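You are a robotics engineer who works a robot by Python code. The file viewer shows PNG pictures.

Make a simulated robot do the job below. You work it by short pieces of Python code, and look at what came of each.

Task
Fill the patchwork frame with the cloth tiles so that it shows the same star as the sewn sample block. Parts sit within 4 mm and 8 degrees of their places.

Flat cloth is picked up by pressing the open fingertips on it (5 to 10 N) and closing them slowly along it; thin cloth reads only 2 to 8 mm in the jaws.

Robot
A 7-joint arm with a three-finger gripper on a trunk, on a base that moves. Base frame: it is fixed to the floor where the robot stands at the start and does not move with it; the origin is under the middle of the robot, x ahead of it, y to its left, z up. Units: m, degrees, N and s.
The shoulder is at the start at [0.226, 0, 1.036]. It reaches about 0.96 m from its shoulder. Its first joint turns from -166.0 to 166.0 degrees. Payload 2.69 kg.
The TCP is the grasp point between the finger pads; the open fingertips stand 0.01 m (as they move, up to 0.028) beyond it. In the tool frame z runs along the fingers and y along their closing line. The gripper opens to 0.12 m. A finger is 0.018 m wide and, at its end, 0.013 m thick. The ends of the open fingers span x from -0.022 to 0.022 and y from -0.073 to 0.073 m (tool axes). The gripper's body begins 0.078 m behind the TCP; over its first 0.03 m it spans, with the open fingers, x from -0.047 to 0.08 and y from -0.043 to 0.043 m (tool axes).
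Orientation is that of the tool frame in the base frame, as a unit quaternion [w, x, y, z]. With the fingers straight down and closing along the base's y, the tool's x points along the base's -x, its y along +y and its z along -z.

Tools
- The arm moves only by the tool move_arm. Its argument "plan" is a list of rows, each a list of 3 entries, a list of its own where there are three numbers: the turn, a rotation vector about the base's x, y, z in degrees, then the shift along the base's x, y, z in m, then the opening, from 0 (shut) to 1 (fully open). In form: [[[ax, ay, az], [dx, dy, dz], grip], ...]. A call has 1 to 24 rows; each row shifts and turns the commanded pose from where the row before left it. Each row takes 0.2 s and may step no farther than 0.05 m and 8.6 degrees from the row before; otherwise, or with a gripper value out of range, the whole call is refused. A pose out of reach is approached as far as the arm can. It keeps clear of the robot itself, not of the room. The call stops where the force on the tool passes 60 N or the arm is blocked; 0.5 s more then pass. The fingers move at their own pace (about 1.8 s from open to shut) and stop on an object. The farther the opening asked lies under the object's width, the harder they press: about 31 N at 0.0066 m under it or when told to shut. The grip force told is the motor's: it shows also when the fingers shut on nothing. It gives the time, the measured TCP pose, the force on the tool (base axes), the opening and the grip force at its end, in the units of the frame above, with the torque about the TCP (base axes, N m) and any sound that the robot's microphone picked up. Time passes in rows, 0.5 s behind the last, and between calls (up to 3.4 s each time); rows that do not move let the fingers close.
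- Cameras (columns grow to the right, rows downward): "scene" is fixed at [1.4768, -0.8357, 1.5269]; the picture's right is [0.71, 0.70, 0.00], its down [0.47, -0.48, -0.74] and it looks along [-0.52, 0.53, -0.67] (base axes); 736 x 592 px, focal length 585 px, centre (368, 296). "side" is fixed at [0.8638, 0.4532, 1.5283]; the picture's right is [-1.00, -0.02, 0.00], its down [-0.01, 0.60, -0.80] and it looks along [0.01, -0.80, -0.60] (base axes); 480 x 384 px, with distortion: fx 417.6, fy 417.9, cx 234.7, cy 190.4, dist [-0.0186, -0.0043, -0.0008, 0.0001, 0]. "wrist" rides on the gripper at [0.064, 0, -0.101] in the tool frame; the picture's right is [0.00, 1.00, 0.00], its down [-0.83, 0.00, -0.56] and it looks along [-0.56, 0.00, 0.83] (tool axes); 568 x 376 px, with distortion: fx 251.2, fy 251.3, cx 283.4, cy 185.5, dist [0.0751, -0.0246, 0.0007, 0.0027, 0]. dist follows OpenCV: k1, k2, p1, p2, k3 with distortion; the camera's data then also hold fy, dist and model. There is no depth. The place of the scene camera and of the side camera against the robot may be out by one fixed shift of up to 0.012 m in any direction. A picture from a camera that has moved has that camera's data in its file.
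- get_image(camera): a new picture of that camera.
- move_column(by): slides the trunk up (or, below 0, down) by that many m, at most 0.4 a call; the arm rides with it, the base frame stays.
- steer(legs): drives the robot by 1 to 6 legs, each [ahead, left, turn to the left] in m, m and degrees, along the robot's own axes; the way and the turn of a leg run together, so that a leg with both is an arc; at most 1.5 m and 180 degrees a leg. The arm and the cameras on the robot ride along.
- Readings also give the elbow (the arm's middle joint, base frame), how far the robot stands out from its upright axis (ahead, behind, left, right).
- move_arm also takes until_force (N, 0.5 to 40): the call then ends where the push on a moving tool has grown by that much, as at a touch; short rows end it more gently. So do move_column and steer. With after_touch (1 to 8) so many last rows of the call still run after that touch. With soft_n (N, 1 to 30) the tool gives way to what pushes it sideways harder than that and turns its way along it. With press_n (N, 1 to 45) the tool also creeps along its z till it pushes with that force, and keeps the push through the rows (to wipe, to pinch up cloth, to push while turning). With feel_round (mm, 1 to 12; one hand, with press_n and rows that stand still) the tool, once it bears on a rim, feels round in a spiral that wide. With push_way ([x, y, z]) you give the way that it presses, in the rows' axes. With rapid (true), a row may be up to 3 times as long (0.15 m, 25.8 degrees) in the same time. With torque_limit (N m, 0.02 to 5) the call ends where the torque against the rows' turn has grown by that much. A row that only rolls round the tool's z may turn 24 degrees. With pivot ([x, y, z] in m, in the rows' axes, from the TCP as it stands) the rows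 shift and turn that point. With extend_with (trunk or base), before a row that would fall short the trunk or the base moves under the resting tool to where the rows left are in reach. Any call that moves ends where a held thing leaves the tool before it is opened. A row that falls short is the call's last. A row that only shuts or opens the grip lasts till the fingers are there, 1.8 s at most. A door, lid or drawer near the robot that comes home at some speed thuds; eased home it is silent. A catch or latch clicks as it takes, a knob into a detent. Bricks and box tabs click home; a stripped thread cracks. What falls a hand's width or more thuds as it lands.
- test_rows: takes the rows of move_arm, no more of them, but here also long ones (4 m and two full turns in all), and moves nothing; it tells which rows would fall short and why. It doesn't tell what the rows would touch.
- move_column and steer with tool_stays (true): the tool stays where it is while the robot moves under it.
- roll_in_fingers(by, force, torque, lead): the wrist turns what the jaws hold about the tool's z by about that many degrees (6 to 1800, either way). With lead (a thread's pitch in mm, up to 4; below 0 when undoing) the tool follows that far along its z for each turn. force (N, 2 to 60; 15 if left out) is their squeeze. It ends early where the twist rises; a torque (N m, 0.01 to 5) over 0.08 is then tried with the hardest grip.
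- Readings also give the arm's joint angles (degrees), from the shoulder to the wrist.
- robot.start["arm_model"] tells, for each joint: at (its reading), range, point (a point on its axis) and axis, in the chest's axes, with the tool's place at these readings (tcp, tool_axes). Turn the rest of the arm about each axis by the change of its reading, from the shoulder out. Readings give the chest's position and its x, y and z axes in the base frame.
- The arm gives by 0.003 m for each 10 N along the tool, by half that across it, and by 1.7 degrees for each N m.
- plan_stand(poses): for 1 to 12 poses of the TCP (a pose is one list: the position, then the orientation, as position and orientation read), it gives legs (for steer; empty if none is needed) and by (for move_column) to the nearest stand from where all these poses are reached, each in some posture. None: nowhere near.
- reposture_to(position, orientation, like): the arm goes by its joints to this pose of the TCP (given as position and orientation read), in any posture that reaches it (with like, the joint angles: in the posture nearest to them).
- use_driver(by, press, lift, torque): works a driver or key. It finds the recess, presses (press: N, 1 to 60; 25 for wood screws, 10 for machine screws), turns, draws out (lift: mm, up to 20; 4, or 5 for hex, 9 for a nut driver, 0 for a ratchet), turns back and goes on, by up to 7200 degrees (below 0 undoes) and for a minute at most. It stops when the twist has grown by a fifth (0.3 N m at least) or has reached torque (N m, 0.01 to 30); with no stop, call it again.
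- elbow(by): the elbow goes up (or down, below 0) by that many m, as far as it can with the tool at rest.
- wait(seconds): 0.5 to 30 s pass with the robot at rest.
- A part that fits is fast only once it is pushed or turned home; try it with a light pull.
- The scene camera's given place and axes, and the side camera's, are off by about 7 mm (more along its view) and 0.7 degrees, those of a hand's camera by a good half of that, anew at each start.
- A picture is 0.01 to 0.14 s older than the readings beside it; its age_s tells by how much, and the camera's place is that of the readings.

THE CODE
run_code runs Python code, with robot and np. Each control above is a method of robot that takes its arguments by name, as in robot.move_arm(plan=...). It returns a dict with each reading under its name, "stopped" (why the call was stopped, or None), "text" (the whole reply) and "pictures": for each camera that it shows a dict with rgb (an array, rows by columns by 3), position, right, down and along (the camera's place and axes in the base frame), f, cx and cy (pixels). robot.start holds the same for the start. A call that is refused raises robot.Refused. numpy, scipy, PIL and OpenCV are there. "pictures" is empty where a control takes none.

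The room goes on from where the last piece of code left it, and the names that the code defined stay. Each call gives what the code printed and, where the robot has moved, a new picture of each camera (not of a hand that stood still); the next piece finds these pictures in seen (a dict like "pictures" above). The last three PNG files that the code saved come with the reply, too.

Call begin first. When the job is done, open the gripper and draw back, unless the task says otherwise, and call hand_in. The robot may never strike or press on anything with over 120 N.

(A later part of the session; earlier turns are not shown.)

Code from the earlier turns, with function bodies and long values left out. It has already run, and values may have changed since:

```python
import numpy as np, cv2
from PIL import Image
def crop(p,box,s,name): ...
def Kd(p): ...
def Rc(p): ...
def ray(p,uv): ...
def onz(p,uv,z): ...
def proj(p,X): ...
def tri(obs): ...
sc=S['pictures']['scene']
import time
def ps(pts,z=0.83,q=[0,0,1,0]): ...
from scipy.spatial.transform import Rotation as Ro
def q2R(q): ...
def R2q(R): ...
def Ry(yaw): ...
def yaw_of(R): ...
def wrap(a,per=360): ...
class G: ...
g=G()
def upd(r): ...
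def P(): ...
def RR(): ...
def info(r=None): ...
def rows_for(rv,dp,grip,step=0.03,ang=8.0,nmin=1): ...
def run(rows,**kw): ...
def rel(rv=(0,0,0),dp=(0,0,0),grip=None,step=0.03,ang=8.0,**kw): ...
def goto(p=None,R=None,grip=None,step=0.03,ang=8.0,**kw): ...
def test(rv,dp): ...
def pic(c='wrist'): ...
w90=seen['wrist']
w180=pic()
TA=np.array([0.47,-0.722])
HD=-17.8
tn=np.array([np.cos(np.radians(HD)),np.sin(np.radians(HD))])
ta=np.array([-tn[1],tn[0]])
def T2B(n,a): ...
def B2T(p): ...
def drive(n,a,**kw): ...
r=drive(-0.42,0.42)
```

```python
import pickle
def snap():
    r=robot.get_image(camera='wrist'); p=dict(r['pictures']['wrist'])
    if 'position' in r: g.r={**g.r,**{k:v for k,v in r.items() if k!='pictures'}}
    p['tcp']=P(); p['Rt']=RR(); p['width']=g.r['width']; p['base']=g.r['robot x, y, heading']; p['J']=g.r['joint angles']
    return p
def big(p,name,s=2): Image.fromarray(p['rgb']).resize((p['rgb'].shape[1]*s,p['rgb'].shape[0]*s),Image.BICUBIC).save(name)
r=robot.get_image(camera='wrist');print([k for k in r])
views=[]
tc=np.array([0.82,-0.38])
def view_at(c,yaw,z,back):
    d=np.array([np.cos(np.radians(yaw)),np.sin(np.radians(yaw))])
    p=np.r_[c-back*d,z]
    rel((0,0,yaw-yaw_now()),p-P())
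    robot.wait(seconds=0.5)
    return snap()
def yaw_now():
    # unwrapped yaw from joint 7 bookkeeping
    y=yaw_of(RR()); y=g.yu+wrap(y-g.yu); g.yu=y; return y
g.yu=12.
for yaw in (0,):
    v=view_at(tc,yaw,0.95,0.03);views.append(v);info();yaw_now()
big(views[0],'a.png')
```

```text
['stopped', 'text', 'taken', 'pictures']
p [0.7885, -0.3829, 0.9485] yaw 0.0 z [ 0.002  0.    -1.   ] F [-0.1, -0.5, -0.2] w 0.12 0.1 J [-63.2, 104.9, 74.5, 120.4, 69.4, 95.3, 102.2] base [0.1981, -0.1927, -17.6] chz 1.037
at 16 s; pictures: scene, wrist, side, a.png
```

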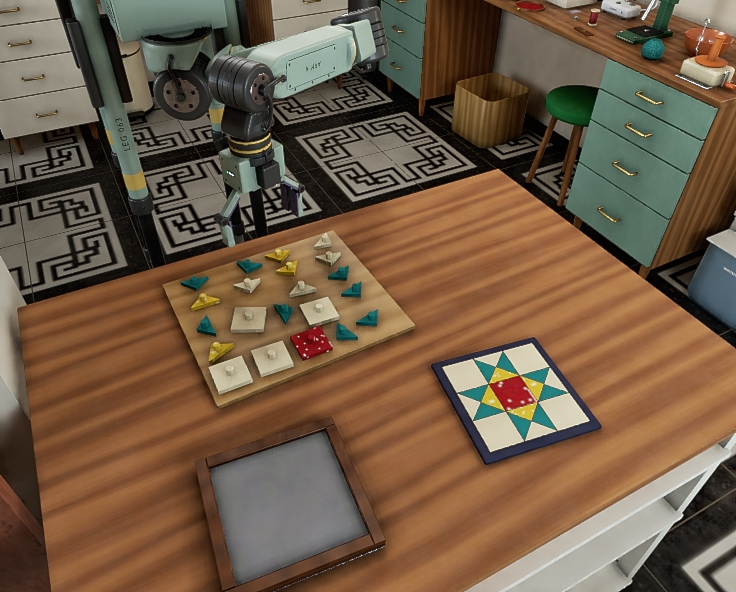

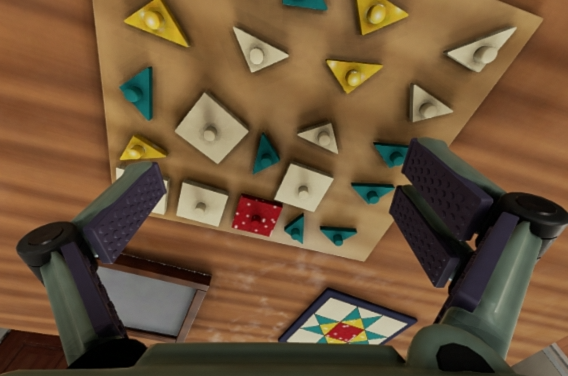

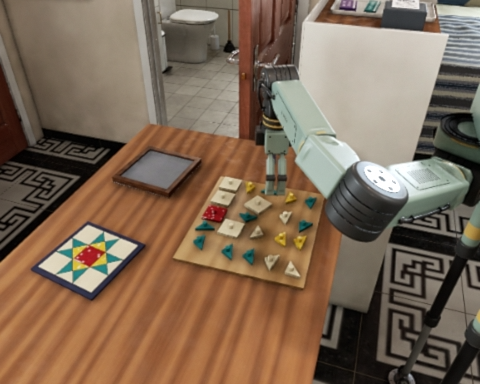

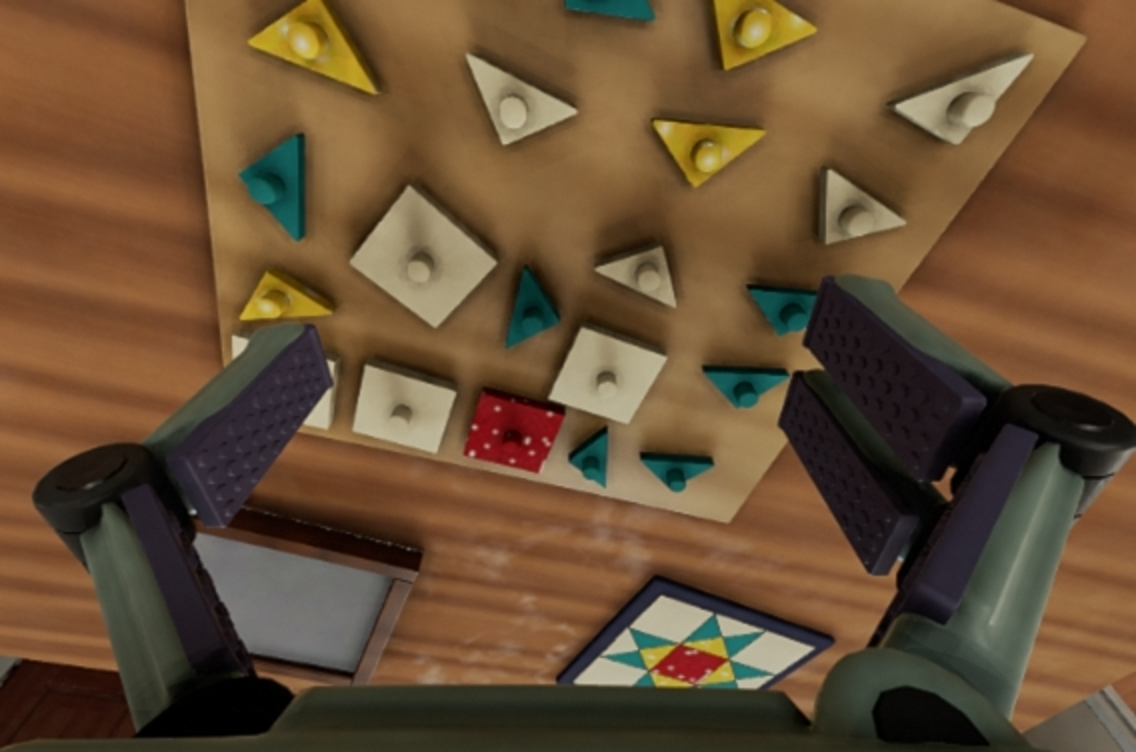

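```python
def settle(t=0.5): return upd(robot.wait(seconds=t))
def view_at(c,yaw,z,back):
    d=np.array([np.cos(np.radians(yaw)),np.sin(np.radians(yaw))])
    p=np.r_[c-back*d,z]
    dy=yaw-yaw_now()
    rel((0,0,dy),p-P()); g.yu=yaw
    settle(); yaw_now()
    return snap()
views=[]
for c,yaw,z in [(tc,0,0.95),(tc,-45,0.95),(tc+[0.03,0],45,0.95),(tc,90,0.95),(tc,135,0.95),(tc,180,0.95),(tc,225,0.95)]:
    v=view_at(c,yaw,z,0.03);views.append(v);info()
    if g.r.get('stopped'): break
def mosaic(ims,name,cols=2,s=1):
    h,w=ims[0].shape[:2];rows=(len(ims)+cols-1)//cols
    M=np.zeros((rows*h,cols*w,3),np.uint8)
    for i,m in enumerate(ims): M[(i//cols)*h:(i//cols+1)*h,(i%cols)*w:(i%cols+1)*w]=m
    Image.fromarray(M).resize((M.shape[1]*s,M.shape[0]*s),Image.BICUBIC).save(name)
mosaic([v['rgb'] for v in views[1:]],'a.png')
```

```text
p [0.7909, -0.3804, 0.9519] yaw 0.0 z [ 0.002  0.    -1.   ] F [0.4, -0.6, -0.7] w 0.12 0.0 J [-63.8, 105.5, 74.6, 120.2, 68.9, 95.0, 103.0] base [0.1981, -0.1927, -17.6] chz 1.0371
p [0.7999, -0.3575, 0.9499] yaw -44.9 z [-0.002 -0.004 -1.   ] F [-0.4, 0.3, 0.1] w 0.12 0.0 J [-66.0, 101.9, 73.0, 119.6, 70.9, 98.3, 150.5] base [0.1981, -0.1927, -17.6] chz 1.0363
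p [0.8273, -0.4002, 0.9484] yaw 44.8 z [-0.002 -0.001 -1.   ] F [0.9, 1.4, 0.0] w 0.12 0.1 J [-58.9, 108.5, 79.4, 112.2, 68.8, 92.5, 62.0] base [0.1981, -0.1927, -17.6] chz 1.0358
p [0.8212, -0.4102, 0.9505] yaw 90.0 z [-0.001  0.001 -1.   ] F [-0.2, 0.6, 0.6] w 0.12 0.0 J [-57.9, 109.8, 79.7, 112.8, 67.8, 91.4, 15.3] base [0.1981, -0.1927, -17.6] chz 1.0367
p [0.8406, -0.4023, 0.9507] yaw 135.1 z [-0.007 -0.001 -1.   ] F [0.0, 0.3, 0.2] w 0.12 0.1 J [-58.0, 109.8, 81.0, 109.5, 68.1, 91.4, -25.9] base [0.1981, -0.1927, -17.6] chz 1.0365
p [0.8505, -0.3787, 0.9506] yaw 180.0 z [ 0.002  0.002 -1.   ] F [-0.1, 0.3, -0.3] w 0.12 0.1 J [-60.7, 110.0, 81.1, 109.1, 68.4, 91.5, -67.8] base [0.1981, -0.1927, -17.6] chz 1.0367
p [0.8424, -0.3582, 0.9493] yaw -135.0 z [ 0.004  0.002 -1.   ] F [0.4, 0.4, -0.3] w 0.12 0.2 J [-64.2, 108.2, 79.4, 112.0, 69.4, 92.6, -112.5] base [0.1981, -0.1927, -17.6] chz 1.0376
at 31 s; pictures: scene, wrist, side, a.png
```

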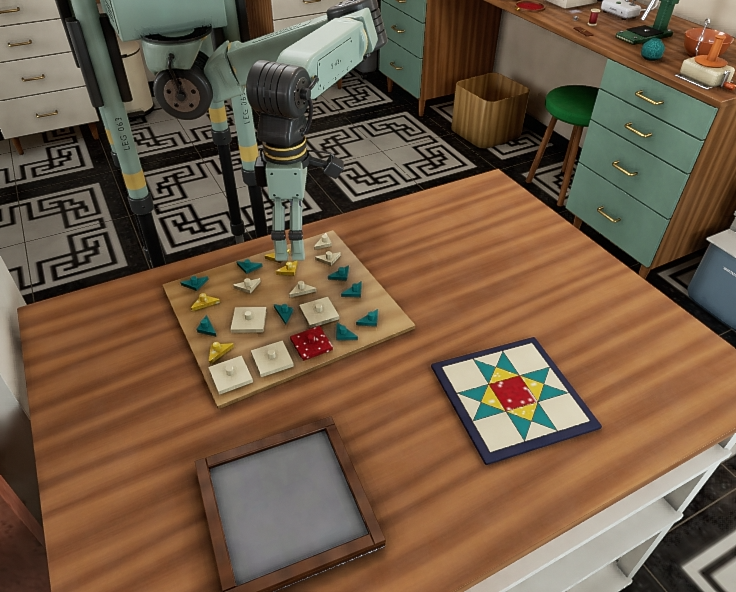

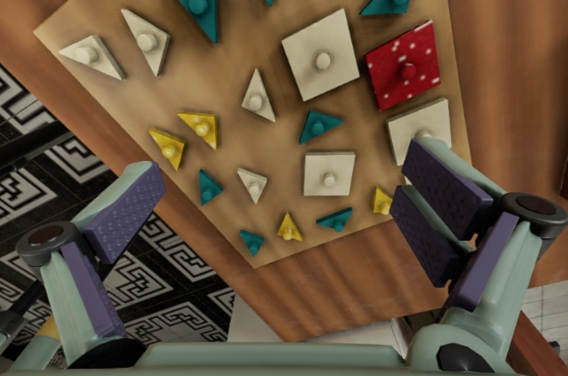

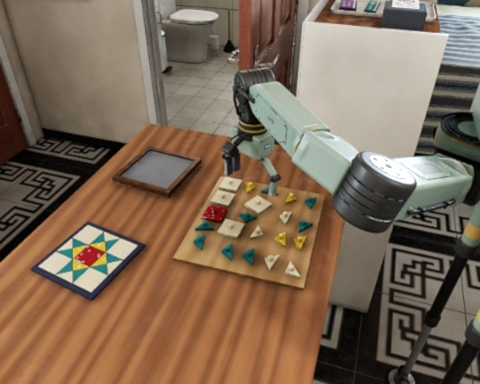

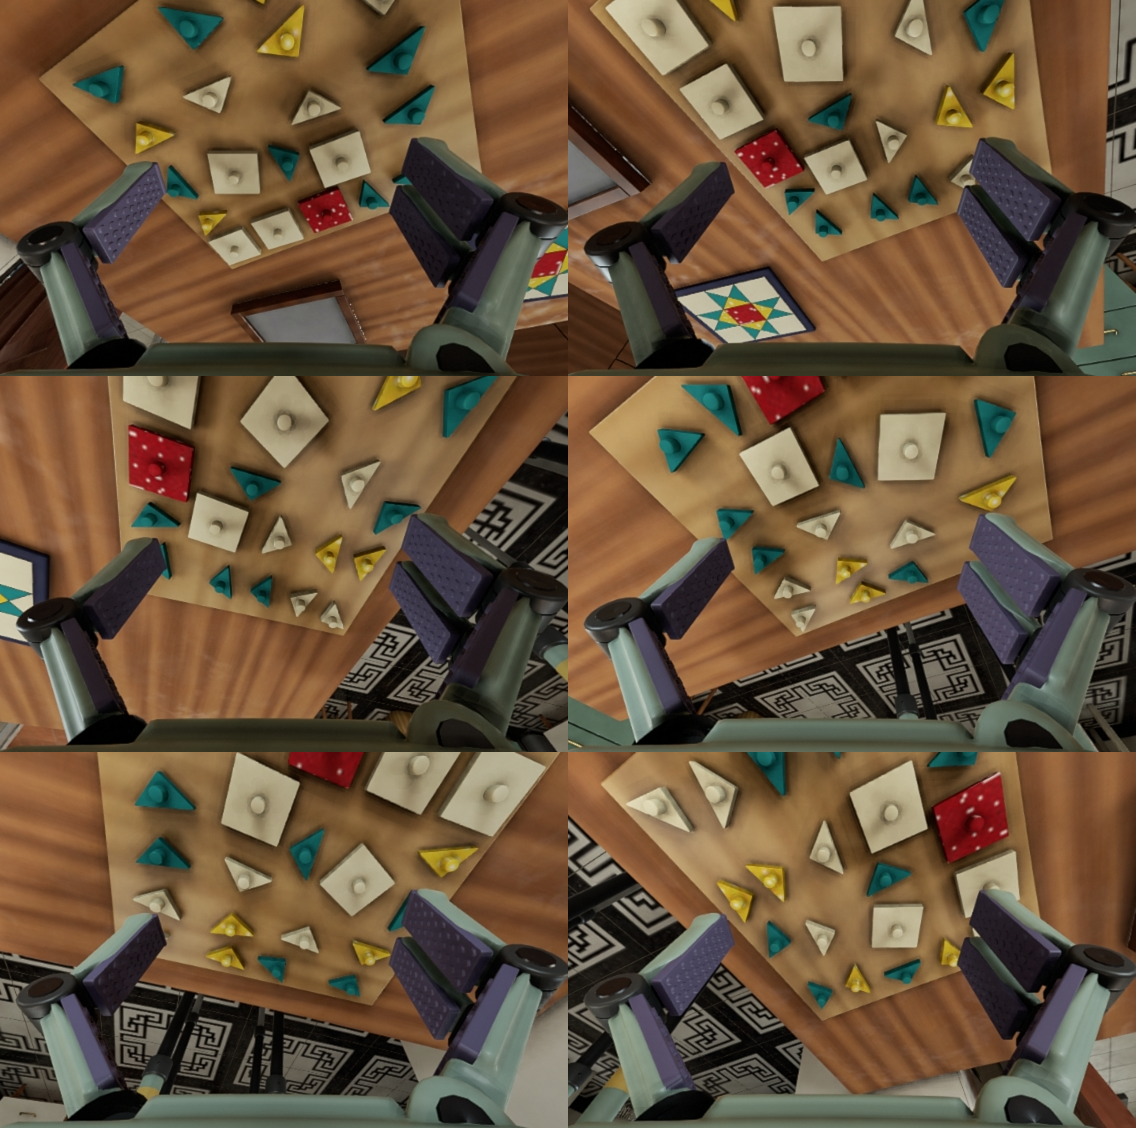

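```python
def rect(p,x0,x1,y0,y1,z,res=0.0005):
    # picture: up = +x, left = +y
    xs=np.arange(x1,x0,-res);ys=np.arange(y1,y0,-res)
    X,Y=np.meshgrid(xs,ys,indexing='ij')
    W=np.stack([X,Y,np.full_like(X,z)],-1).reshape(-1,3)
    uv=fproj(p,W).reshape(len(xs),len(ys),2).astype(np.float32)
    return cv2.remap(p['rgb'],uv[...,0],uv[...,1],cv2.INTER_CUBIC)
def fproj(p,X):
    c=(np.asarray(X,float).reshape(-1,3)-np.array(p['position']))@Rc(p).T
    z=np.maximum(c[:,2],1e-3);x=c[:,0]/z;y=c[:,1]/z
    k1,k2,p1,p2,k3=p.get('dist',np.zeros(5))
    r2=x*x+y*y; bad=r2>2.6; r2=np.minimum(r2,2.6)
    s=1+k1*r2+k2*r2*r2+k3*r2**3
    xd=x*s+2*p1*x*y+p2*(r2+2*x*x); yd=y*s+p1*(r2+2*y*y)+2*p2*x*y
    return np.stack([p['f']*xd+p['cx'],p.get('fy',p['f'])*yd+p['cy']],-1)
raw={'T1':[(122,255),(232,225),(185,272)],'T2':[(347,164),(449,173),(385,205)],'Y1':[(460,145),(558,118),(520,160)],'Y2':[(503,205),(591,163),(577,210)],
'C1':[(656,108),(706,53),(725,97)],'C2':[(661,150),(764,128),(722,170)],'T3':[(712,228),(795,181),(787,230)],'T4':[(765,297),(847,245),(843,298)],
'T5':[(826,410),(912,355),(908,413)],'T6':[(748,410),(830,467),(745,470)],'T7':[(497,337),(543,405),(571,350)],'C3':[(333,262),(441,232),(402,280)],
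'C4':[(557,298),(663,273),(600,252)],'Y3':[(165,352),(279,315),(205,300)],'T8':[(227,382),(265,455),(187,435)],'Y4':[(236,560),(333,493),(243,500)],
'S1':[(340,348),(467,349),(453,437),(324,435)],'S2':[(598,340),(712,308),(757,380),(640,415)],'S3':[(405,521),(531,484),(573,568),(445,613)],'S4':[(236,590),(367,545),(411,635),(278,684)],'R':[(561,464),(680,424),(730,508),(612,549)]}
init={}
for k,c in raw.items():
    W=onz(sc,np.array(c)/4+[150,220]-0.5,0.802)[:,:2]; m=W.mean(0)
    if len(c)==3:
        h=W[1]-W[0]; n=np.array([-h[1],h[0]]); n*=np.sign(n@(W[2]-m)); th=np.degrees(np.arctan2(n[1],n[0])); L=np.linalg.norm(h)
    else:
        e=(W[1]-W[0])+(W[2]-W[3]); th=wrap(np.degrees(np.arctan2(e[1],e[0])),90); L=np.linalg.norm(e)/2
    init[k]=np.r_[m,th]; print(k,m.round(3),round(th),round(L,4))
ims=[]
for v in views[:1]+views[3:6]:
    im=rect(v,0.6,1.04,-0.62,-0.14,0.802,0.0008)
    for k,t in init.items(): cv2.circle(im,(int((-0.14-t[1])/0.0008),int((1.04-t[0])/0.0008)),2,(255,0,255),-1)
    ims.append(im)
mosaic(ims,'a.png')
```

```text
T1 [ 0.654 -0.465] -21 0.0524
T2 [ 0.683 -0.362] -53 0.0519
Y1 [ 0.701 -0.301] -20 0.0517
Y2 [ 0.748 -0.312] -6 0.0514
C1 [ 0.732 -0.206] 19 0.0527
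C2 [ 0.778 -0.235] -26 0.0538
T3 [ 0.832 -0.252] -3 0.0528
T4 [ 0.885 -0.268] -1 0.0529
T5 [ 0.959 -0.301] -3 0.0521
T6 [ 0.95  -0.359] -89 0.0505
T7 [ 0.835 -0.396] 74 0.051
C3 [ 0.73  -0.398] -21 0.0527
C4 [ 0.811 -0.335] 154 0.0511
Y3 [ 0.709 -0.481] 162 0.053
T8 [ 0.767 -0.516] -106 0.0521
Y4 [ 0.828 -0.534] -177 0.0506
S1 [ 0.804 -0.452] 43 0.057
S2 [ 0.878 -0.351] -22 0.0552
S3 [ 0.906 -0.481] -21 0.0548
S4 [ 0.886 -0.55 ] -19 0.0548
R [ 0.926 -0.412] -20 0.0542
at 31 s; pictures: a.png
```

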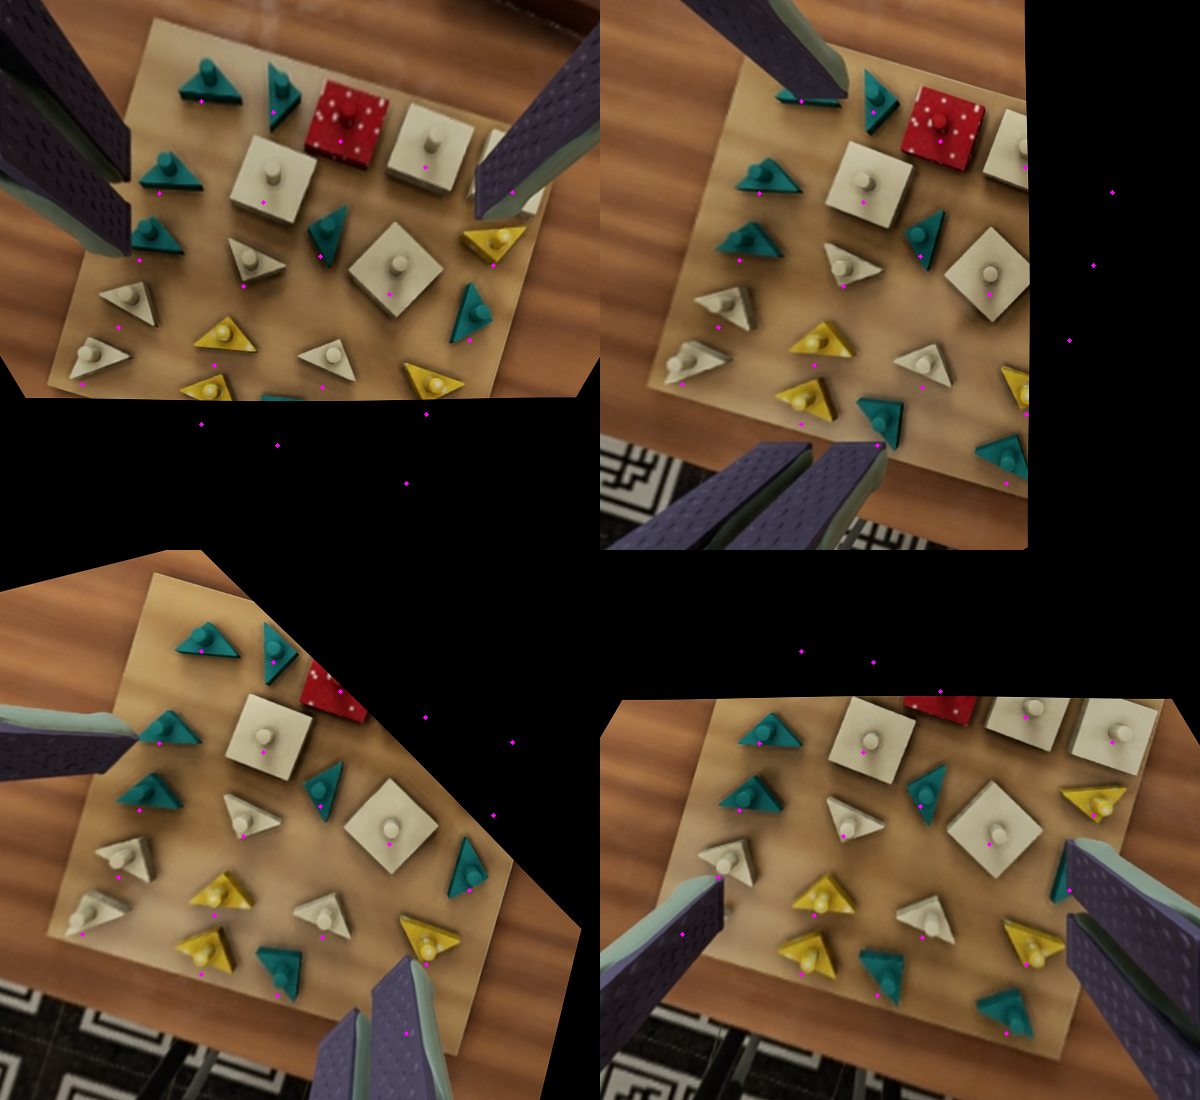

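```python
for c,yaw,z,back in [(np.array([0.82,-0.40]),180,0.87,0.0),(np.array([0.86,-0.38]),90,0.87,0.0),(np.array([0.80,-0.36]),0,0.87,0.0)]:
    v=view_at(c,yaw,z,back);views.append(v);info()
big(views[-3],'a.png');big(views[-2],'b.png');big(views[-1],'c.png')
```

```text
p [0.8186, -0.3995, 0.8703] yaw -179.8 z [-0.     0.004 -1.   ] F [1.2, 0.1, -0.1] w 0.12 0.1 J [-58.6, 99.9, 84.8, 117.8, 79.0, 90.1, -77.4] base [0.1981, -0.1927, -17.6] chz 1.0356
p [0.8598, -0.3802, 0.8699] yaw 90.0 z [-0.001 -0.001 -1.   ] F [-0.9, 0.3, -0.1] w 0.12 0.1 J [-58.5, 95.1, 82.8, 110.8, 82.5, 95.0, 19.4] base [0.1981, -0.1927, -17.6] chz 1.0356
p [0.7996, -0.3613, 0.8709] yaw 0.0 z [ 0.    -0.002 -1.   ] F [0.0, -0.1, 0.1] w 0.12 0.0 J [-65.2, 92.9, 80.6, 123.4, 82.4, 96.1, 103.6] base [0.1981, -0.1927, -17.6] chz 1.0389
at 39 s; pictures: scene, wrist, side, a.png, b.png, c.png
```

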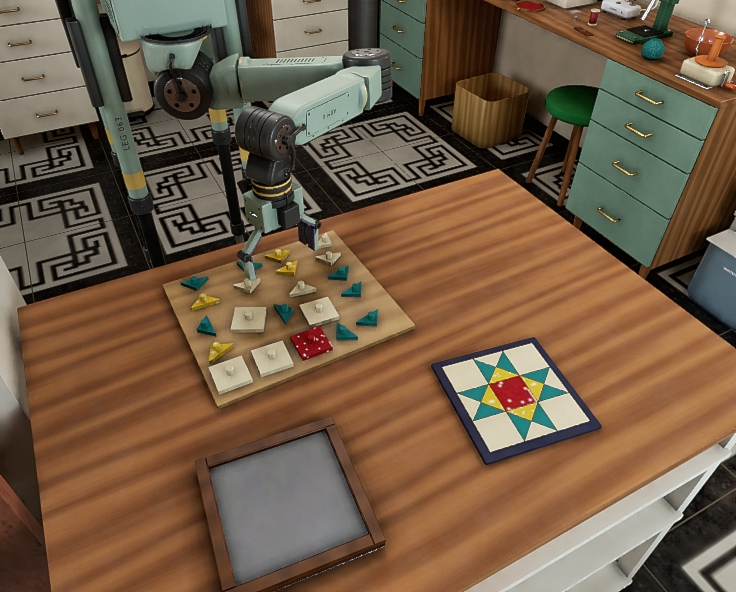

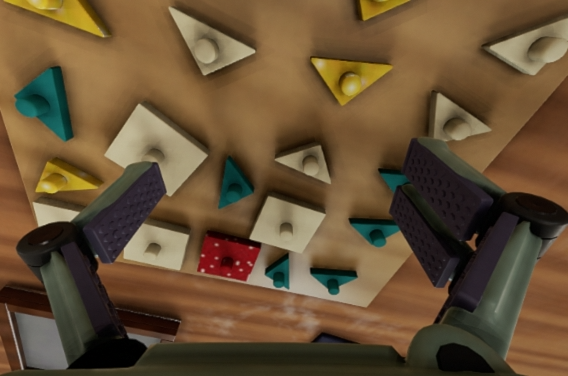

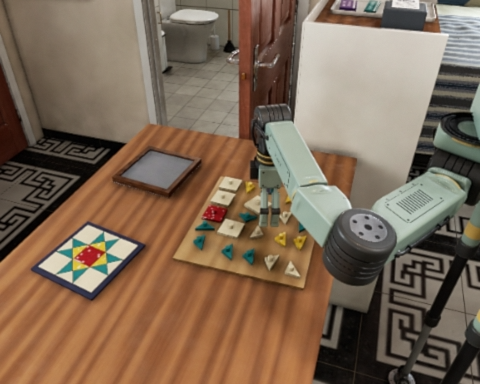

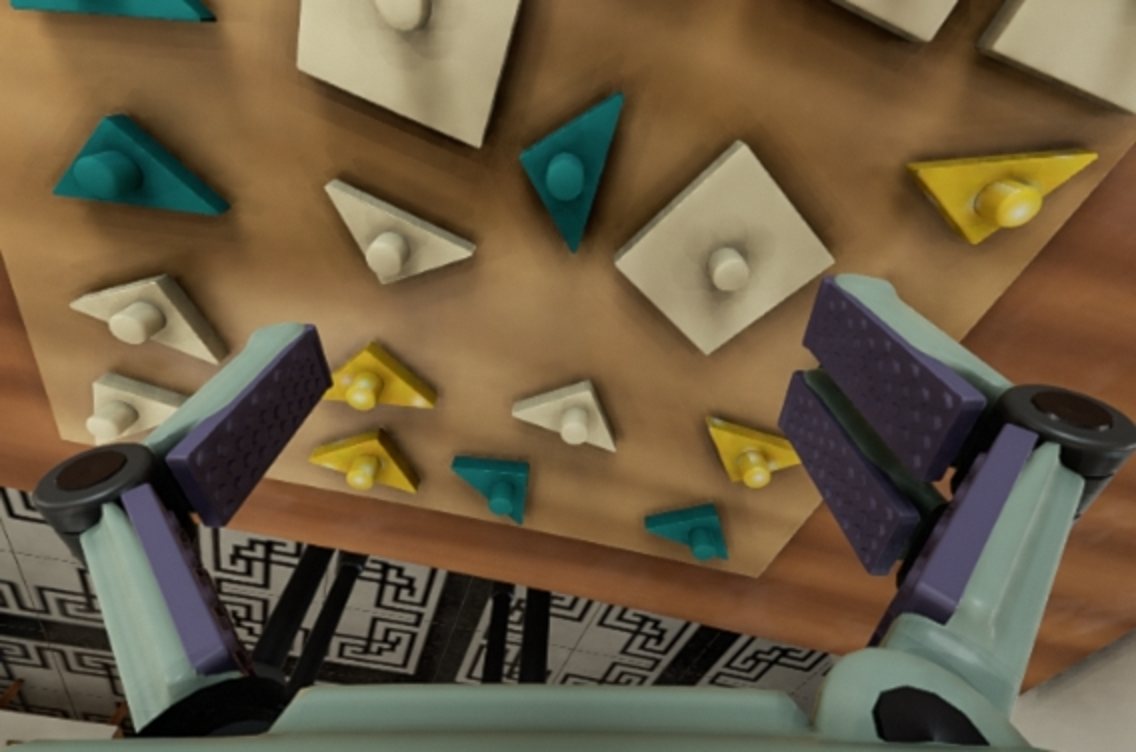

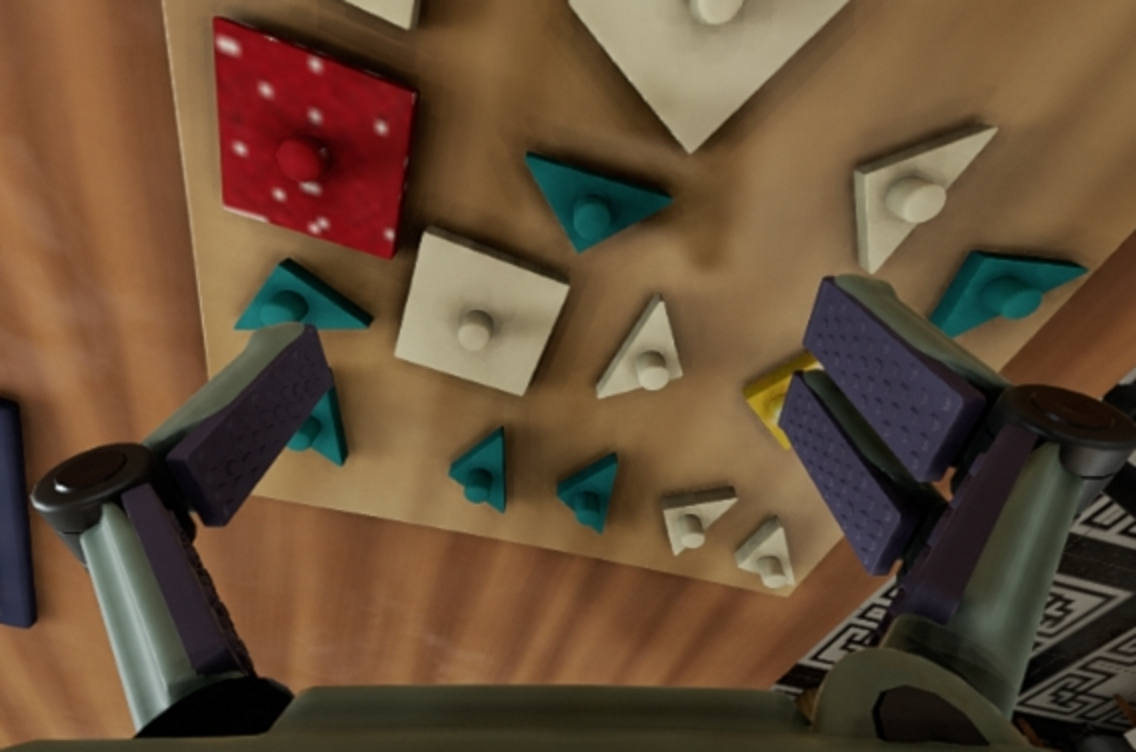

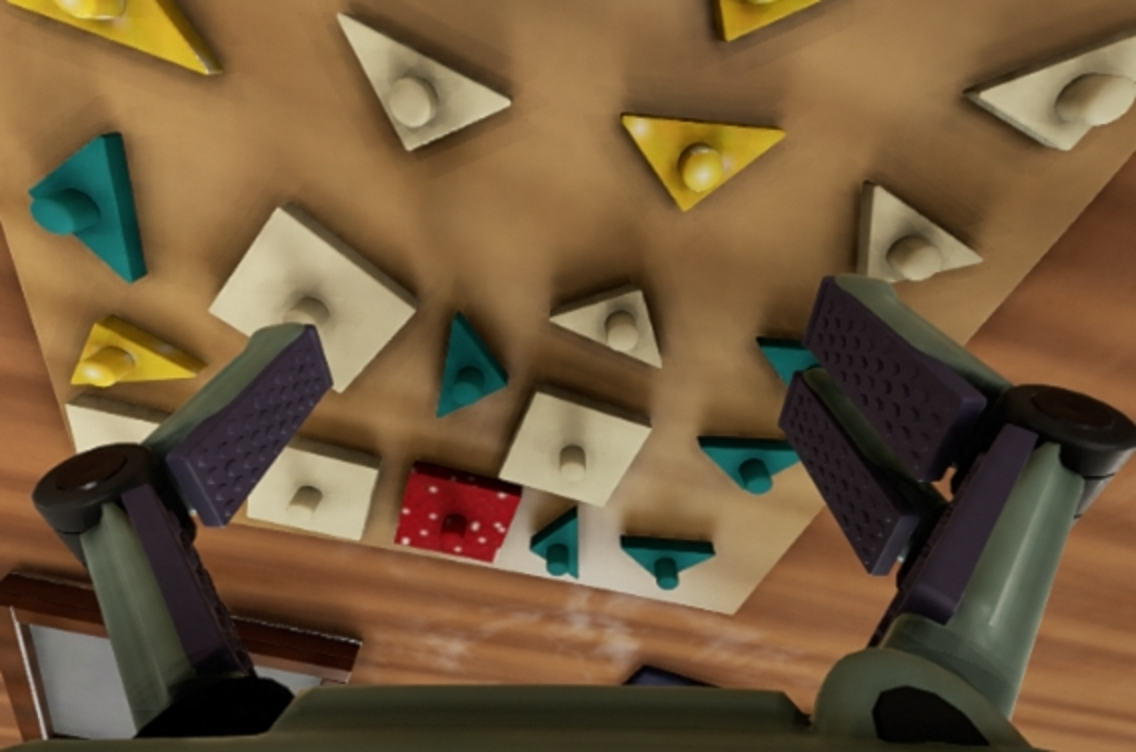

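```python
src=r'''
import numpy as np, cv2
from scipy.special import ndtr
from scipy.optimize import least_squares
def verts2(kind,sh):
    if kind=='t':
        h=sh['Lt']/2;d=sh['d']
        return np.array([[h-d,0],[-d,h],[-d,-h]])
    s=sh['Ls']/2
    return np.array([[s,s],[-s,s],[-s,-s],[s,-s]])
def rot2(th):
    c,s=np.cos(np.radians(th)),np.sin(np.radians(th)); return np.array([[c,-s],[s,c]])
def edge_sd(poly,Q):
    a=poly;b=np.roll(poly,-1,0);e=b-a
    area=np.sum(a[:,0]*b[:,1]-a[:,1]*b[:,0])
    n=np.stack([-e[:,1],e[:,0]],1)/np.maximum(np.linalg.norm(e,axis=1,keepdims=True),1e-9)*np.sign(area)
    return Q@n.T-np.sum(a*n,1)
def cov_poly(poly,Q,sig): return np.prod(ndtr(edge_sd(poly,Q)/sig),1)
def cov_round(poly,Q,sig): return ndtr(edge_sd(poly,Q).min(1)/sig)
def hull(P): return P[cv2.convexHull(P.astype(np.float32),returnPoints=False).ravel()]
ANG=np.linspace(0,2*np.pi,24,endpoint=False);CIR=np.stack([np.cos(ANG),np.sin(ANG)],1)/np.cos(np.pi/48)
def tile_pts(kind,pose,z,sh,Rt=None):
    V=verts2(kind,sh)@rot2(pose[2]).T;n=len(V)
    C=CIR*sh['kr']
    L=np.vstack([np.c_[V,np.zeros(n)],np.c_[V,np.full(n,-sh['th'])],np.c_[C,np.zeros(24)],np.c_[C,np.full(24,sh['kh'])]])
    if Rt is not None: L=L@Rt.T
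    return L+np.array([pose[0],pose[1],z]),n
def pin(p,X):
    c=(X-np.array(p['position']))@np.array([p['right'],p['down'],p['along']]).T
    return c[:,:2]/c[:,2:]*p['f']
def sarea(a):
    b=np.roll(a,-1,0);return np.sum(a[:,0]*b[:,1]-a[:,1]*b[:,0])
def layers(p,kind,pose,z,sh,Q,sig,Rt=None):
    X,n=tile_pts(kind,pose,z,sh,Rt);U=pin(p,X)
    top,bot,kb,kt=U[:n],U[n:2*n],U[2*n:2*n+24],U[2*n+24:]
    ct=cov_poly(top,Q,sig);cs=np.maximum(cov_poly(hull(U[:2*n]),Q,sig),ct)
    ckt=cov_round(kt,Q,sig);ck=np.maximum(cov_round(hull(U[2*n:]),Q,sig),ckt)
    side=(cs-ct)*(1-ck)
    near=edge_sd(top,Q).argmin(1)
    sides=[side*(near==i) for i in range(n)]
    return (1-cs)*(1-ck),ct*(1-ck),sides,ck-ckt,ckt,kt.mean(0),top.mean(0)
_und={}
def und(p):
    key=p['rgb'].shape
    if key not in _und:
        h,w=key[:2];uv=np.stack(np.meshgrid(np.arange(w),np.arange(h)),-1).reshape(-1,1,2).astype(float)
        K=np.array([[p['f'],0,p['cx']],[0,p.get('fy',p['f']),p['cy']],[0,0,1.]])
        _und[key]=cv2.undistortPoints(uv,K,np.array(p.get('dist',np.zeros(5)),float)).reshape(h,w,2)*p['f']
    return _und[key]
def patch(p,kind,pose,z,sh,mask,mar=4,Rt=None):
    X,n=tile_pts(kind,pose,z,sh,Rt);H=hull(pin(p,X));Uu=und(p)
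    lo=H.min(0)-mar;hi=H.max(0)+mar
    m=(Uu[...,0]>lo[0])&(Uu[...,0]<hi[0])&(Uu[...,1]>lo[1])&(Uu[...,1]<hi[1])
    Q=Uu[m];I=p['rgb'][m].astype(float);ok=mask[m]
    ins=edge_sd(H,Q).min(1)
    frac=np.sum((ins>0)&ok)/max(abs(sarea(H))/2,1)
    k=(ins>-mar)&ok
    return Q[k],I[k],frac
def resid(p,kind,pose,z,sh,Q,I,sig,W=None,Rt=None):
    bg,top,sides,ks,kt,ck,c=layers(p,kind,pose,z,sh,Q,sig,Rt)
    d=(Q-c)/30;e=(Q-ck)/10
    A=np.stack([bg,bg*d[:,0],bg*d[:,1],bg*d[:,0]**2,bg*d[:,1]**2,bg*d[:,0]*d[:,1],top,top*d[:,0],top*d[:,1],*sides,ks,ks*e[:,0],ks*e[:,1],kt],1)
    if W is not None: A=A*W[:,None];I=I*W[:,None]
    co=np.linalg.solve(A.T@A+1e-3*np.eye(A.shape[1]),A.T@I)
    return A@co-I
def fit_tile(p,kind,pose,z,sh,mask,sigs=(2.0,0.8),free=(),Rt=None):
    pose=np.array(pose,float);sh=dict(sh)
    for sig in sigs:
        Q,I,frac=patch(p,kind,pose,z,sh,mask,mar=3+1.5*sig,Rt=Rt)
        if frac<0.3 or len(Q)<50: return None
        def un(x):
            s=dict(sh)
            for i,k in enumerate(free): s[k]=sh[k]+x[3+i]*1e-3
            return pose+np.array([x[0]*1e-3,x[1]*1e-3,x[2]]),s
        r0=np.linalg.norm(resid(p,kind,pose,z,sh,Q,I,sig,Rt=Rt),axis=1)
        W=1/np.sqrt(1+(r0/40)**2) if sig<1.2 else None
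        def f(x):
            a,s=un(x-1);return resid(p,kind,a,z,s,Q,I,sig,W,Rt).ravel()
        o=least_squares(f,np.ones(3+len(free)),diff_step=0.03,max_nfev=12,xtol=3e-3,ftol=1e-4)
        pose,sh=un(o.x-1)
    return dict(pose=pose,sh=sh,frac=frac,rms=float(np.sqrt(np.mean(o.fun**2))))
'''
open('vis.py','w').write(src);exec(src)
mask_open=np.ones((376,568),np.uint8)
for poly in [[(0,376),(0,360),(62,360),(38,272),(14,262),(14,236),(36,222),(68,219),(120,174),(128,161),(160,158),(170,196),(114,266),(100,266),(130,336),(150,340),(405,340),(430,322),(447,288),(436,290),(386,212),(394,184),(404,182),(399,170),(410,135),(448,136),(455,150),(505,189),(545,190),(568,205),(568,240),(545,250),(514,335),(512,362),(568,362),(568,376)]]:
    cv2.fillPoly(mask_open,[np.array(poly,np.int32)],0)
mask_open=cv2.erode(mask_open,np.ones((3,3),np.uint8))>0
SH=dict(Lt=0.053,Ls=0.055,d=0.0095,th=0.006,kr=0.006,kh=0.012)
kind=lambda k:'s' if k[0] in 'SR' else 't'
def draw(p,items,sh,name=None,s=2,Rt=None):
    im=cv2.resize(p['rgb'],None,fx=s,fy=s,interpolation=cv2.INTER_CUBIC)
    for kd,pose,z in items:
        X,n=tile_pts(kd,pose,z,sh,Rt);U=(fproj(p,X)+0.5)*s-0.5
        for poly in (U[:n],U[2*n+24:]): cv2.polylines(im,[np.round(poly*16).astype(np.int32)],True,(255,0,255),1,cv2.LINE_AA,4)
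    if name: Image.fromarray(im).save(name)
    return im
tiles={k:t+[0.014,-0.004,0] for k,t in init.items()}
ZT=0.797
t0=time.time();v=views[5]
res={k:fit_tile(v,kind(k),t,ZT,SH,mask_open,sigs=(4,2,0.8)) for k,t in tiles.items()}
print(time.time()-t0)
for k,o in res.items():
    if o: print(k,((o['pose']-tiles[k])*[1000,1000,1]).round(1),round(o['frac'],2),round(o['rms'],1))
draw(v,[(kind(k),o['pose'],ZT) for k,o in res.items() if o],SH,'a.png')
```

```text
7.994181871414185
T1 [-2.3 -1.1 -6.2] 1.04 5.8
T2 [-0.7 -3.3  1.3] 1.01 6.0
Y1 [-1.1 -2.8 -4.3] 1.01 8.5
Y2 [-2.9 -2.8  0.3] 1.01 9.3
C2 [-1.6 -3.5 -5.3] 1.01 10.3
T3 [-4.2 -2.5 -2.9] 1.06 7.4
T4 [-5.6 -1.6 -1.6] 1.11 8.1
T7 [-3.9 -0.9 -0. ] 1.04 6.5
C3 [-2.6 -1.6 -1.8] 1.01 8.2
C4 [-5.6 -0.5 -1.2] 1.02 8.8
Y3 [-3.6 -1.2 -2.1] 1.03 8.3
Y4 [-4.6 -1.2  0.3] 1.13 8.8
S1 [-4.5 -2.   2.5] 1.05 8.4
S2 [-4.7 -1.9  0.8] 1.07 9.1
S3 [-6.1 -1.6  0.5] 0.72 9.5
S4 [-7.  -2.8  0.7] 1.13 8.7
at 39 s; pictures: a.png
```

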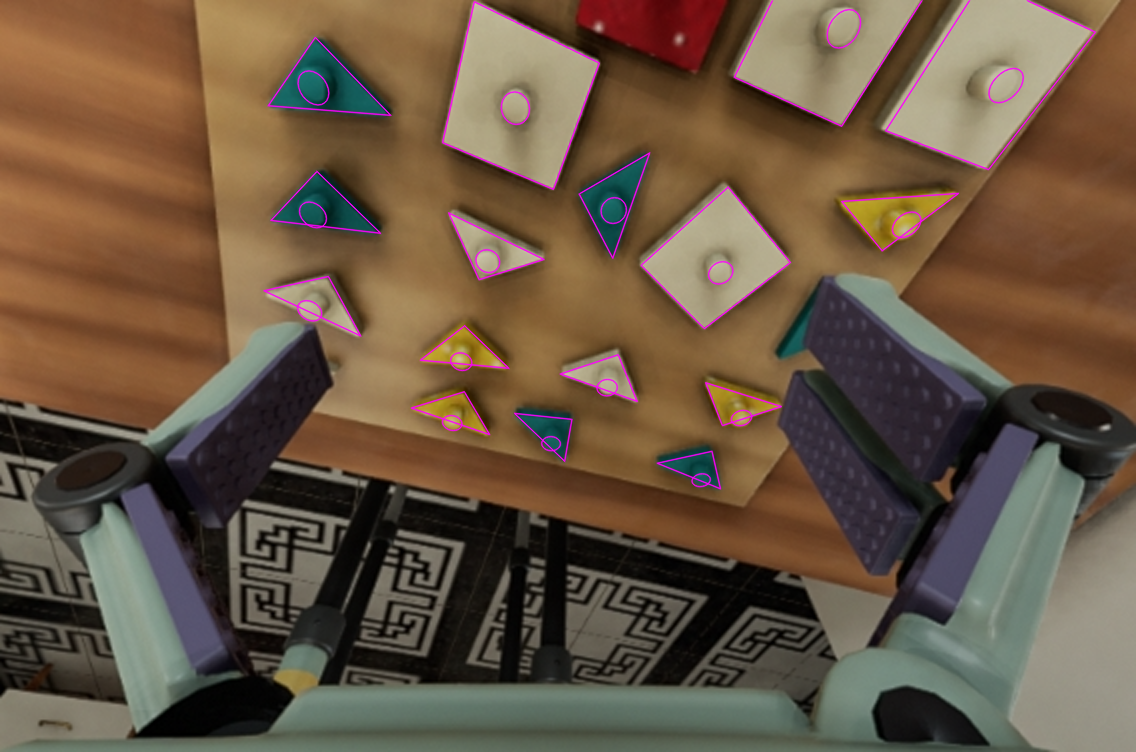

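```python
import os
print(os.cpu_count())
DEL=np.zeros(6)   # camera offset in camera axes: shift (m), turn (rad)
def corr(p,d=None,e=None):
    d=DEL if d is None else d
    q=dict(p);R=Rc(p)
    u,_,vt=np.linalg.svd(R);R=u@vt
    pos=np.array(p['position'])+d[:3]@R
    R=Ro.from_rotvec(d[3:]).as_matrix().T@R
    if e is not None:
        E=Ro.from_rotvec(e[3:]).as_matrix();pos=p['tcp']+E@(pos-p['tcp'])+e[:3];R=R@E.T
    q['position']=pos;q['right'],q['down'],q['along']=R
    return q
def observe(vs,tiles,ZT,SH,es=None,sigs=(4,2,0.8),free=(),minfrac=0.85):
    obs=[]
    for i,v in vs:
        c=corr(v,None,None if es is None else es.get(i))
        for k,t in tiles.items():
            o=fit_tile(c,kind(k),t,ZT,SH,mask_open,sigs=sigs,free=free) if patch(c,kind(k),t,ZT,SH,mask_open)[2]>minfrac else None
            if o is None: continue
            u=np.array([np.cos(np.radians(o['pose'][2])),np.sin(np.radians(o['pose'][2]))])
            pts=np.array([np.r_[o['pose'][:2],ZT],np.r_[o['pose'][:2]+0.01*u,ZT]])
            obs.append(dict(i=i,k=k,uv=pin(c,pts),o=o))
    return obs
t0=time.time()
obs=observe(list(enumerate(views))[:5],tiles,ZT,SH,sigs=(3,1.0));print(len(obs),time.time()-t0)
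```

```text
2
76 23.66942000389099
at 39 s; pictures: none, as the robot has not moved
```

```python
obs+=observe(list(enumerate(views))[5:],tiles,ZT,SH,sigs=(3,1.0));print(len(obs))
def BA(obs,tiles,ZT,DEL,sp=0.0004,sr=0.002):
    ks=list(tiles);iv=sorted({o['i'] for o in obs})
    x0=np.r_[DEL,ZT,np.concatenate([tiles[k][:2] for k in ks]),np.zeros(6*len(iv))]
    by={i:[o for o in obs if o['i']==i] for i in iv}
    def f(x,raw=False):
        d=x[:6];z=x[6];T=x[7:7+2*len(ks)].reshape(-1,2);E=x[7+2*len(ks):].reshape(-1,6);r=[]
        for j,i in enumerate(iv):
            c=corr(views[i],d,E[j]);X=np.array([np.r_[T[ks.index(o['k'])],z] for o in by[i]])
            r.append((pin(c,X)-np.array([o['uv'][0] for o in by[i]])).ravel()/0.3)
        r=np.concatenate(r)
        if raw: return r*0.3
        return np.r_[r,(E/np.array([sp]*3+[sr]*3)).ravel(),d[:3]/0.004,d[3:]/0.008]
    o=least_squares(f,x0,x_scale=1e-3,loss='soft_l1',f_scale=2.0);x=o.x
    C=np.linalg.inv(o.jac.T@o.jac);sd_=np.sqrt(np.diag(C))
    print('rms px',np.sqrt(np.mean(f(x,True)**2)).round(3),'med',np.median(abs(f(x,True))).round(3))
    print('DEL',(x[:3]*1e3).round(2),np.degrees(x[3:6]).round(2),'sd',(sd_[:3]*1e3).round(2),np.degrees(sd_[3:6]).round(2),'ZT',x[6].round(4),sd_[6].round(4))
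    E=x[7+2*len(ks):].reshape(-1,6);es={i:E[j] for j,i in enumerate(iv)}
    for i in iv: print(i,(es[i][:3]*1e3).round(2),np.degrees(es[i][3:]).round(2))
    T=x[7:7+2*len(ks)].reshape(-1,2);nt={}
    for j,k in enumerate(ks):
        an=[]
        for ob in obs:
            if ob['k']!=k: continue
            c=corr(views[ob['i']],x[:6],es[ob['i']]);v=np.c_[ob['uv']/c['f'],np.ones(2)]@Rc(c);W=c['position']+v*((x[6]-c['position'][2])/v[:,2:])
            an.append(wrap(np.degrees(np.arctan2(*(W[1]-W[0])[[1,0]]))-tiles[k][2]))
        nt[k]=np.r_[T[j],tiles[k][2]+(np.median(an) if an else 0)]
    return x[:6],x[6],nt,es
DEL,ZT,tiles,es=BA(obs,tiles,ZT,DEL)
```

```text
141
rms px 1.421 med 0.333
DEL [ 3.13 -4.17 -2.13] [-0.2  -0.47  0.04] sd [0.6  2.44 3.62] [0.08 0.2  0.29] ZT 0.7989 0.0044
0 [ 0.06 -0.28 -2.38] [-0.08  0.22 -0.18]
1 [ 0.16 -0.13 -0.36] [0.11 0.27 0.  ]
2 [-1.18  0.41 -0.42] [ 0.07  0.13 -0.1 ]
3 [-0.27  0.15  0.61] [ 0.11  0.31 -0.01]
4 [ 0.49 -0.36  0.71] [0.09 0.59 0.04]
5 [ 0.37  0.11 -0.06] [0.36 0.16 0.05]
6 [0.27 0.06 1.51] [0.54 0.15 0.08]
7 [-0.21  0.27 -0.21] [0.18 0.34 0.11]
8 [-0.3   0.58  0.79] [ 0.02  0.27 -0.  ]
9 [ 0.17 -1.45 -0.8 ] [ 0.11  0.37 -0.04]
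at 39 s; pictures: none, as the robot has not moved
```

```python
t0=time.time()
out=[]
for i in (7,8,9):
    c=corr(views[i],DEL,es[i])
    for k,t in tiles.items():
        if patch(c,kind(k),t,ZT,SH,mask_open)[2]<0.95: continue
        u=fproj(c,np.r_[t[:2],ZT])[0]
        if not(30<u[0]<540 and 30<u[1]<200): continue
        fr_=('Lt','d','th','kr','kh') if kind(k)=='t' else ('Ls','th','kr','kh')
        o=fit_tile(c,kind(k),t,ZT,SH,mask_open,sigs=(1.5,0.8),free=fr_)
        print(i,k,u.round(),((o['pose']-t)*[1e3,1e3,1]).round(1),{a:round(o['sh'][a]*1e3,1) for a in fr_},round(o['rms'],1))
print(time.time()-t0)
```

```text
7 C2 [ 75. 158.] [ 0.8 -0.9  0.5] {'Lt': np.float64(54.8), 'd': np.float64(12.1), 'th': np.float64(7.2), 'kr': np.float64(5.7), 'kh': np.float64(12.6)} 9.1
7 T3 [64. 86.] [0.4 0.5 0.3] {'Lt': np.float64(53.2), 'd': np.float64(10.8), 'th': np.float64(7.7), 'kr': np.float64(5.9), 'kh': np.float64(15.0)} 7.8
7 T7 [285.  85.] [-1.   1.9 -0.1] {'Lt': np.float64(51.8), 'd': np.float64(11.3), 'th': np.float64(17.4), 'kr': np.float64(5.2), 'kh': np.float64(7.3)} 6.7
7 C4 [197. 120.] [ 1.5 -1.3 -0.1] {'Lt': np.float64(53.3), 'd': np.float64(6.4), 'th': np.float64(8.0), 'kr': np.float64(6.8), 'kh': np.float64(15.0)} 9.5
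7 Y4 [498.  96.] [-0.9 -0.5  0.6] {'Lt': np.float64(51.9), 'd': np.float64(10.5), 'th': np.float64(5.9), 'kr': np.float64(6.7), 'kh': np.float64(10.1)} 9.5
7 S1 [361. 131.] [-0.4  0.   0.1] {'Ls': np.float64(55.2), 'th': np.float64(6.9), 'kr': np.float64(10.9), 'kh': np.float64(15.9)} 8.5
8 T2 [501. 145.] [ 3.1 -1.5 -0.4] {'Lt': np.float64(54.5), 'd': np.float64(12.5), 'th': np.float64(7.2), 'kr': np.float64(5.8), 'kh': np.float64(12.8)} 6.1
8 T7 [295. 103.] [0.2 1.  0.2] {'Lt': np.float64(52.6), 'd': np.float64(10.5), 'th': np.float64(10.4), 'kr': np.float64(5.2), 'kh': np.float64(18.6)} 6.8
8 C3 [456.  99.] [ 4.6 -2.5 -0.9] {'Lt': np.float64(52.9), 'd': np.float64(13.0), 'th': np.float64(8.3), 'kr': np.float64(6.0), 'kh': np.float64(13.9)} 8.5
8 C4 [323. 180.] [-0.8  0.6 -0.3] {'Lt': np.float64(53.9), 'd': np.float64(10.0), 'th': np.float64(7.4), 'kr': np.float64(6.4), 'kh': np.float64(11.6)} 8.0
8 S2 [239. 160.] [ 0.1  0.5 -0.1] {'Ls': np.float64(55.2), 'th': np.float64(14.7), 'kr': np.float64(10.1), 'kh': np.float64(19.3)} 7.8
8 R [157.  76.] [0.2 0.5 0.5] {'Ls': np.float64(54.2), 'th': np.float64(28.7), 'kr': np.float64(9.7), 'kh': np.float64(22.3)} 8.6
9 Y2 [353.  73.] [2.2 1.  0.3] {'Lt': np.float64(45.6), 'd': np.float64(8.1), 'th': np.float64(35.6), 'kr': np.float64(5.8), 'kh': np.float64(0.2)} 11.8
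9 C2 [458. 119.] [ 3.4 -0.7  0.9] {'Lt': np.float64(52.0), 'd': np.float64(9.2), 'th': np.float64(3.1), 'kr': np.float64(7.9), 'kh': np.float64(23.6)} 10.4
9 T7 [234. 187.] [0.8 0.7 0.2] {'Lt': np.float64(52.8), 'd': np.float64(10.7), 'th': np.float64(7.5), 'kr': np.float64(5.5), 'kh': np.float64(12.4)} 6.2
9 C3 [211.  39.] [-0.2 -2.5 -0.7] {'Lt': np.float64(48.1), 'd': np.float64(6.2), 'th': np.float64(43.2), 'kr': np.float64(6.9), 'kh': np.float64(1.6)} 10.7
9 C4 [310. 161.] [-1.  -0.3  0.1] {'Lt': np.float64(53.6), 'd': np.float64(12.0), 'th': np.float64(6.9), 'kr': np.float64(6.5), 'kh': np.float64(14.0)} 9.0
9 T8 [ 43. 103.] [-0.1 -1.5 -0.2] {'Lt': np.float64(52.0), 'd': np.float64(10.5), 'th': np.float64(7.9), 'kr': np.float64(5.8), 'kh': np.float64(11.8)} 7.3
9 Y4 [ 60. 179.] [-0.7 -0.2  1.2] {'Lt': np.float64(53.7), 'd': np.float64(11.0), 'th': np.float64(10.9), 'kr': np.float64(5.5), 'kh': np.float64(11.7)} 9.1
20.171290636062622
at 39 s; pictures: none, as the robot has not moved
```

```python
src2=r'''
def resid(p,kind,pose,z,sh,Q,I,sig,W=None,Rt=None,ex=None):
    bg,top,sides,ks,kt,ck,c=layers(p,kind,pose,z,sh,Q,sig,Rt)
    d=(Q-c)/30;e=(Q-ck)/10
    A=[bg,bg*d[:,0],bg*d[:,1],bg*d[:,0]**2,bg*d[:,1]**2,bg*d[:,0]*d[:,1],top,top*d[:,0],top*d[:,1],*sides,ks,ks*e[:,0],ks*e[:,1],kt]
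    if ex is not None: A+=[top*ex,top*ex*e[:,0],top*ex*e[:,1]]
    A=np.stack(A,1)
    if W is not None: A=A*W[:,None];I=I*W[:,None]
    co=np.linalg.solve(A.T@A+1e-3*np.eye(A.shape[1]),A.T@I)
    return A@co-I
def fit_tile(p,kind,pose,z,sh,mask,sigs=(2.0,0.8),free=(),Rt=None,wl=0.35,freez=False):
    pose=np.array(pose,float);sh=dict(sh)
    for sig in sigs:
        Q,I,frac=patch(p,kind,pose,z,sh,mask,mar=2.5+1.5*sig,Rt=Rt)
        if frac<0.2 or len(Q)<50: return None
        bg,top,sides,ks,kt,ck,c=layers(p,kind,pose,z,sh,Q,0.5,Rt)
        if np.sum(bg>0.9)<10: return None
        b=np.median(I[bg>0.9],0);b/=np.linalg.norm(b)
        I=I-(1-wl)*np.outer(I@b,b)
        X,n=tile_pts(kind,pose,z,sh,Rt);kb=pin(p,X[2*n:2*n+24]);rr=np.linalg.norm(kb-kb.mean(0),axis=1).mean()
        ex=np.exp(-(np.linalg.norm(Q-kb.mean(0),axis=1)/(2*rr))**2)
        def un(x):
            s=dict(sh)
            for i,k in enumerate(free): s[k]=sh[k]+x[3+i]*1e-3
            return pose+np.array([x[0]*1e-3,x[1]*1e-3,x[2]]),s,(z+x[-1]*1e-3 if freez else z)
        r0=np.linalg.norm(resid(p,kind,pose,z,sh,Q,I,sig,Rt=Rt,ex=ex),axis=1)
        W=1/np.sqrt(1+(r0/25)**2) if sig<1.2 else None
        def f(x):
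            a,s,zz=un(x);return resid(p,kind,a,zz,s,Q,I,sig,W,Rt,ex).ravel()
        x=np.zeros(3+len(free)+int(freez));r=f(x);hs=np.full(len(x),0.05);hs[2]=0.15
        for it in range(8):
            J=np.stack([(f(x+hs[j]*np.eye(len(x))[j])-r)/hs[j] for j in range(len(x))],1)
            H=J.T@J;dx=-np.linalg.solve(H+1e-4*np.trace(H)/len(x)*np.eye(len(x)),J.T@r)
            best=None
            for m in (1.8,1.0,0.4):
                rn=f(x+m*dx)
                if rn@rn<r@r and (best is None or rn@rn<best[0]): best=(rn@rn,m,rn)
                if best is not None and m==1.0: break
            if best is None: break
            x=x+best[1]*dx;r=best[2]
            if np.abs(best[1]*dx/hs).max()<0.8: break
        pose,sh,z=un(x)
    return dict(pose=pose,sh=sh,z=z,frac=frac,rms=float(np.sqrt(np.mean(r**2))))
'''
open('vis.py','a').write(src2);exec(src2)
SH=dict(Lt=0.053,Ls=0.055,d=0.0109,th=0.0075,kr=0.006,kh=0.0125)
t0=time.time()
obs=observe(list(enumerate(views)),tiles,ZT,SH,es=es,sigs=(2,0.8),minfrac=0.9);print(len(obs),time.time()-t0)
DEL,ZT,tiles,es=BA(obs,tiles,ZT,DEL)
```

```text
139 31.846664428710938
rms px 1.088 med 0.132
DEL [ 2.53 -4.15 -0.9 ] [ 0.07 -0.38  0.11] sd [0.55 2.37 3.51] [0.06 0.18 0.27] ZT 0.7983 0.0043
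0 [-0.31 -0.33 -0.07] [0.06 0.2  0.06]
1 [ 0.63 -0.21 -0.08] [0.02 0.08 0.03]
2 [-0.9   0.04  1.29] [0.09 0.12 0.06]
3 [-0.1   0.61 -0.07] [ 0.14 -0.   -0.05]
4 [-0.35 -0.07  0.47] [-0.    0.15 -0.03]
5 [ 0.23  0.23 -0.67] [ 0.12 -0.03 -0.1 ]
6 [0.27 0.11 0.02] [ 0.05 -0.04 -0.04]
7 [ 0.4   0.02 -0.35] [-0.04 -0.01 -0.04]
8 [-0.04  0.35  1.04] [ 0.02  0.   -0.06]
9 [ 0.01 -0.96 -1.36] [-0.34 -0.14  0.16]
at 39 s; pictures: none, as the robot has not moved
```

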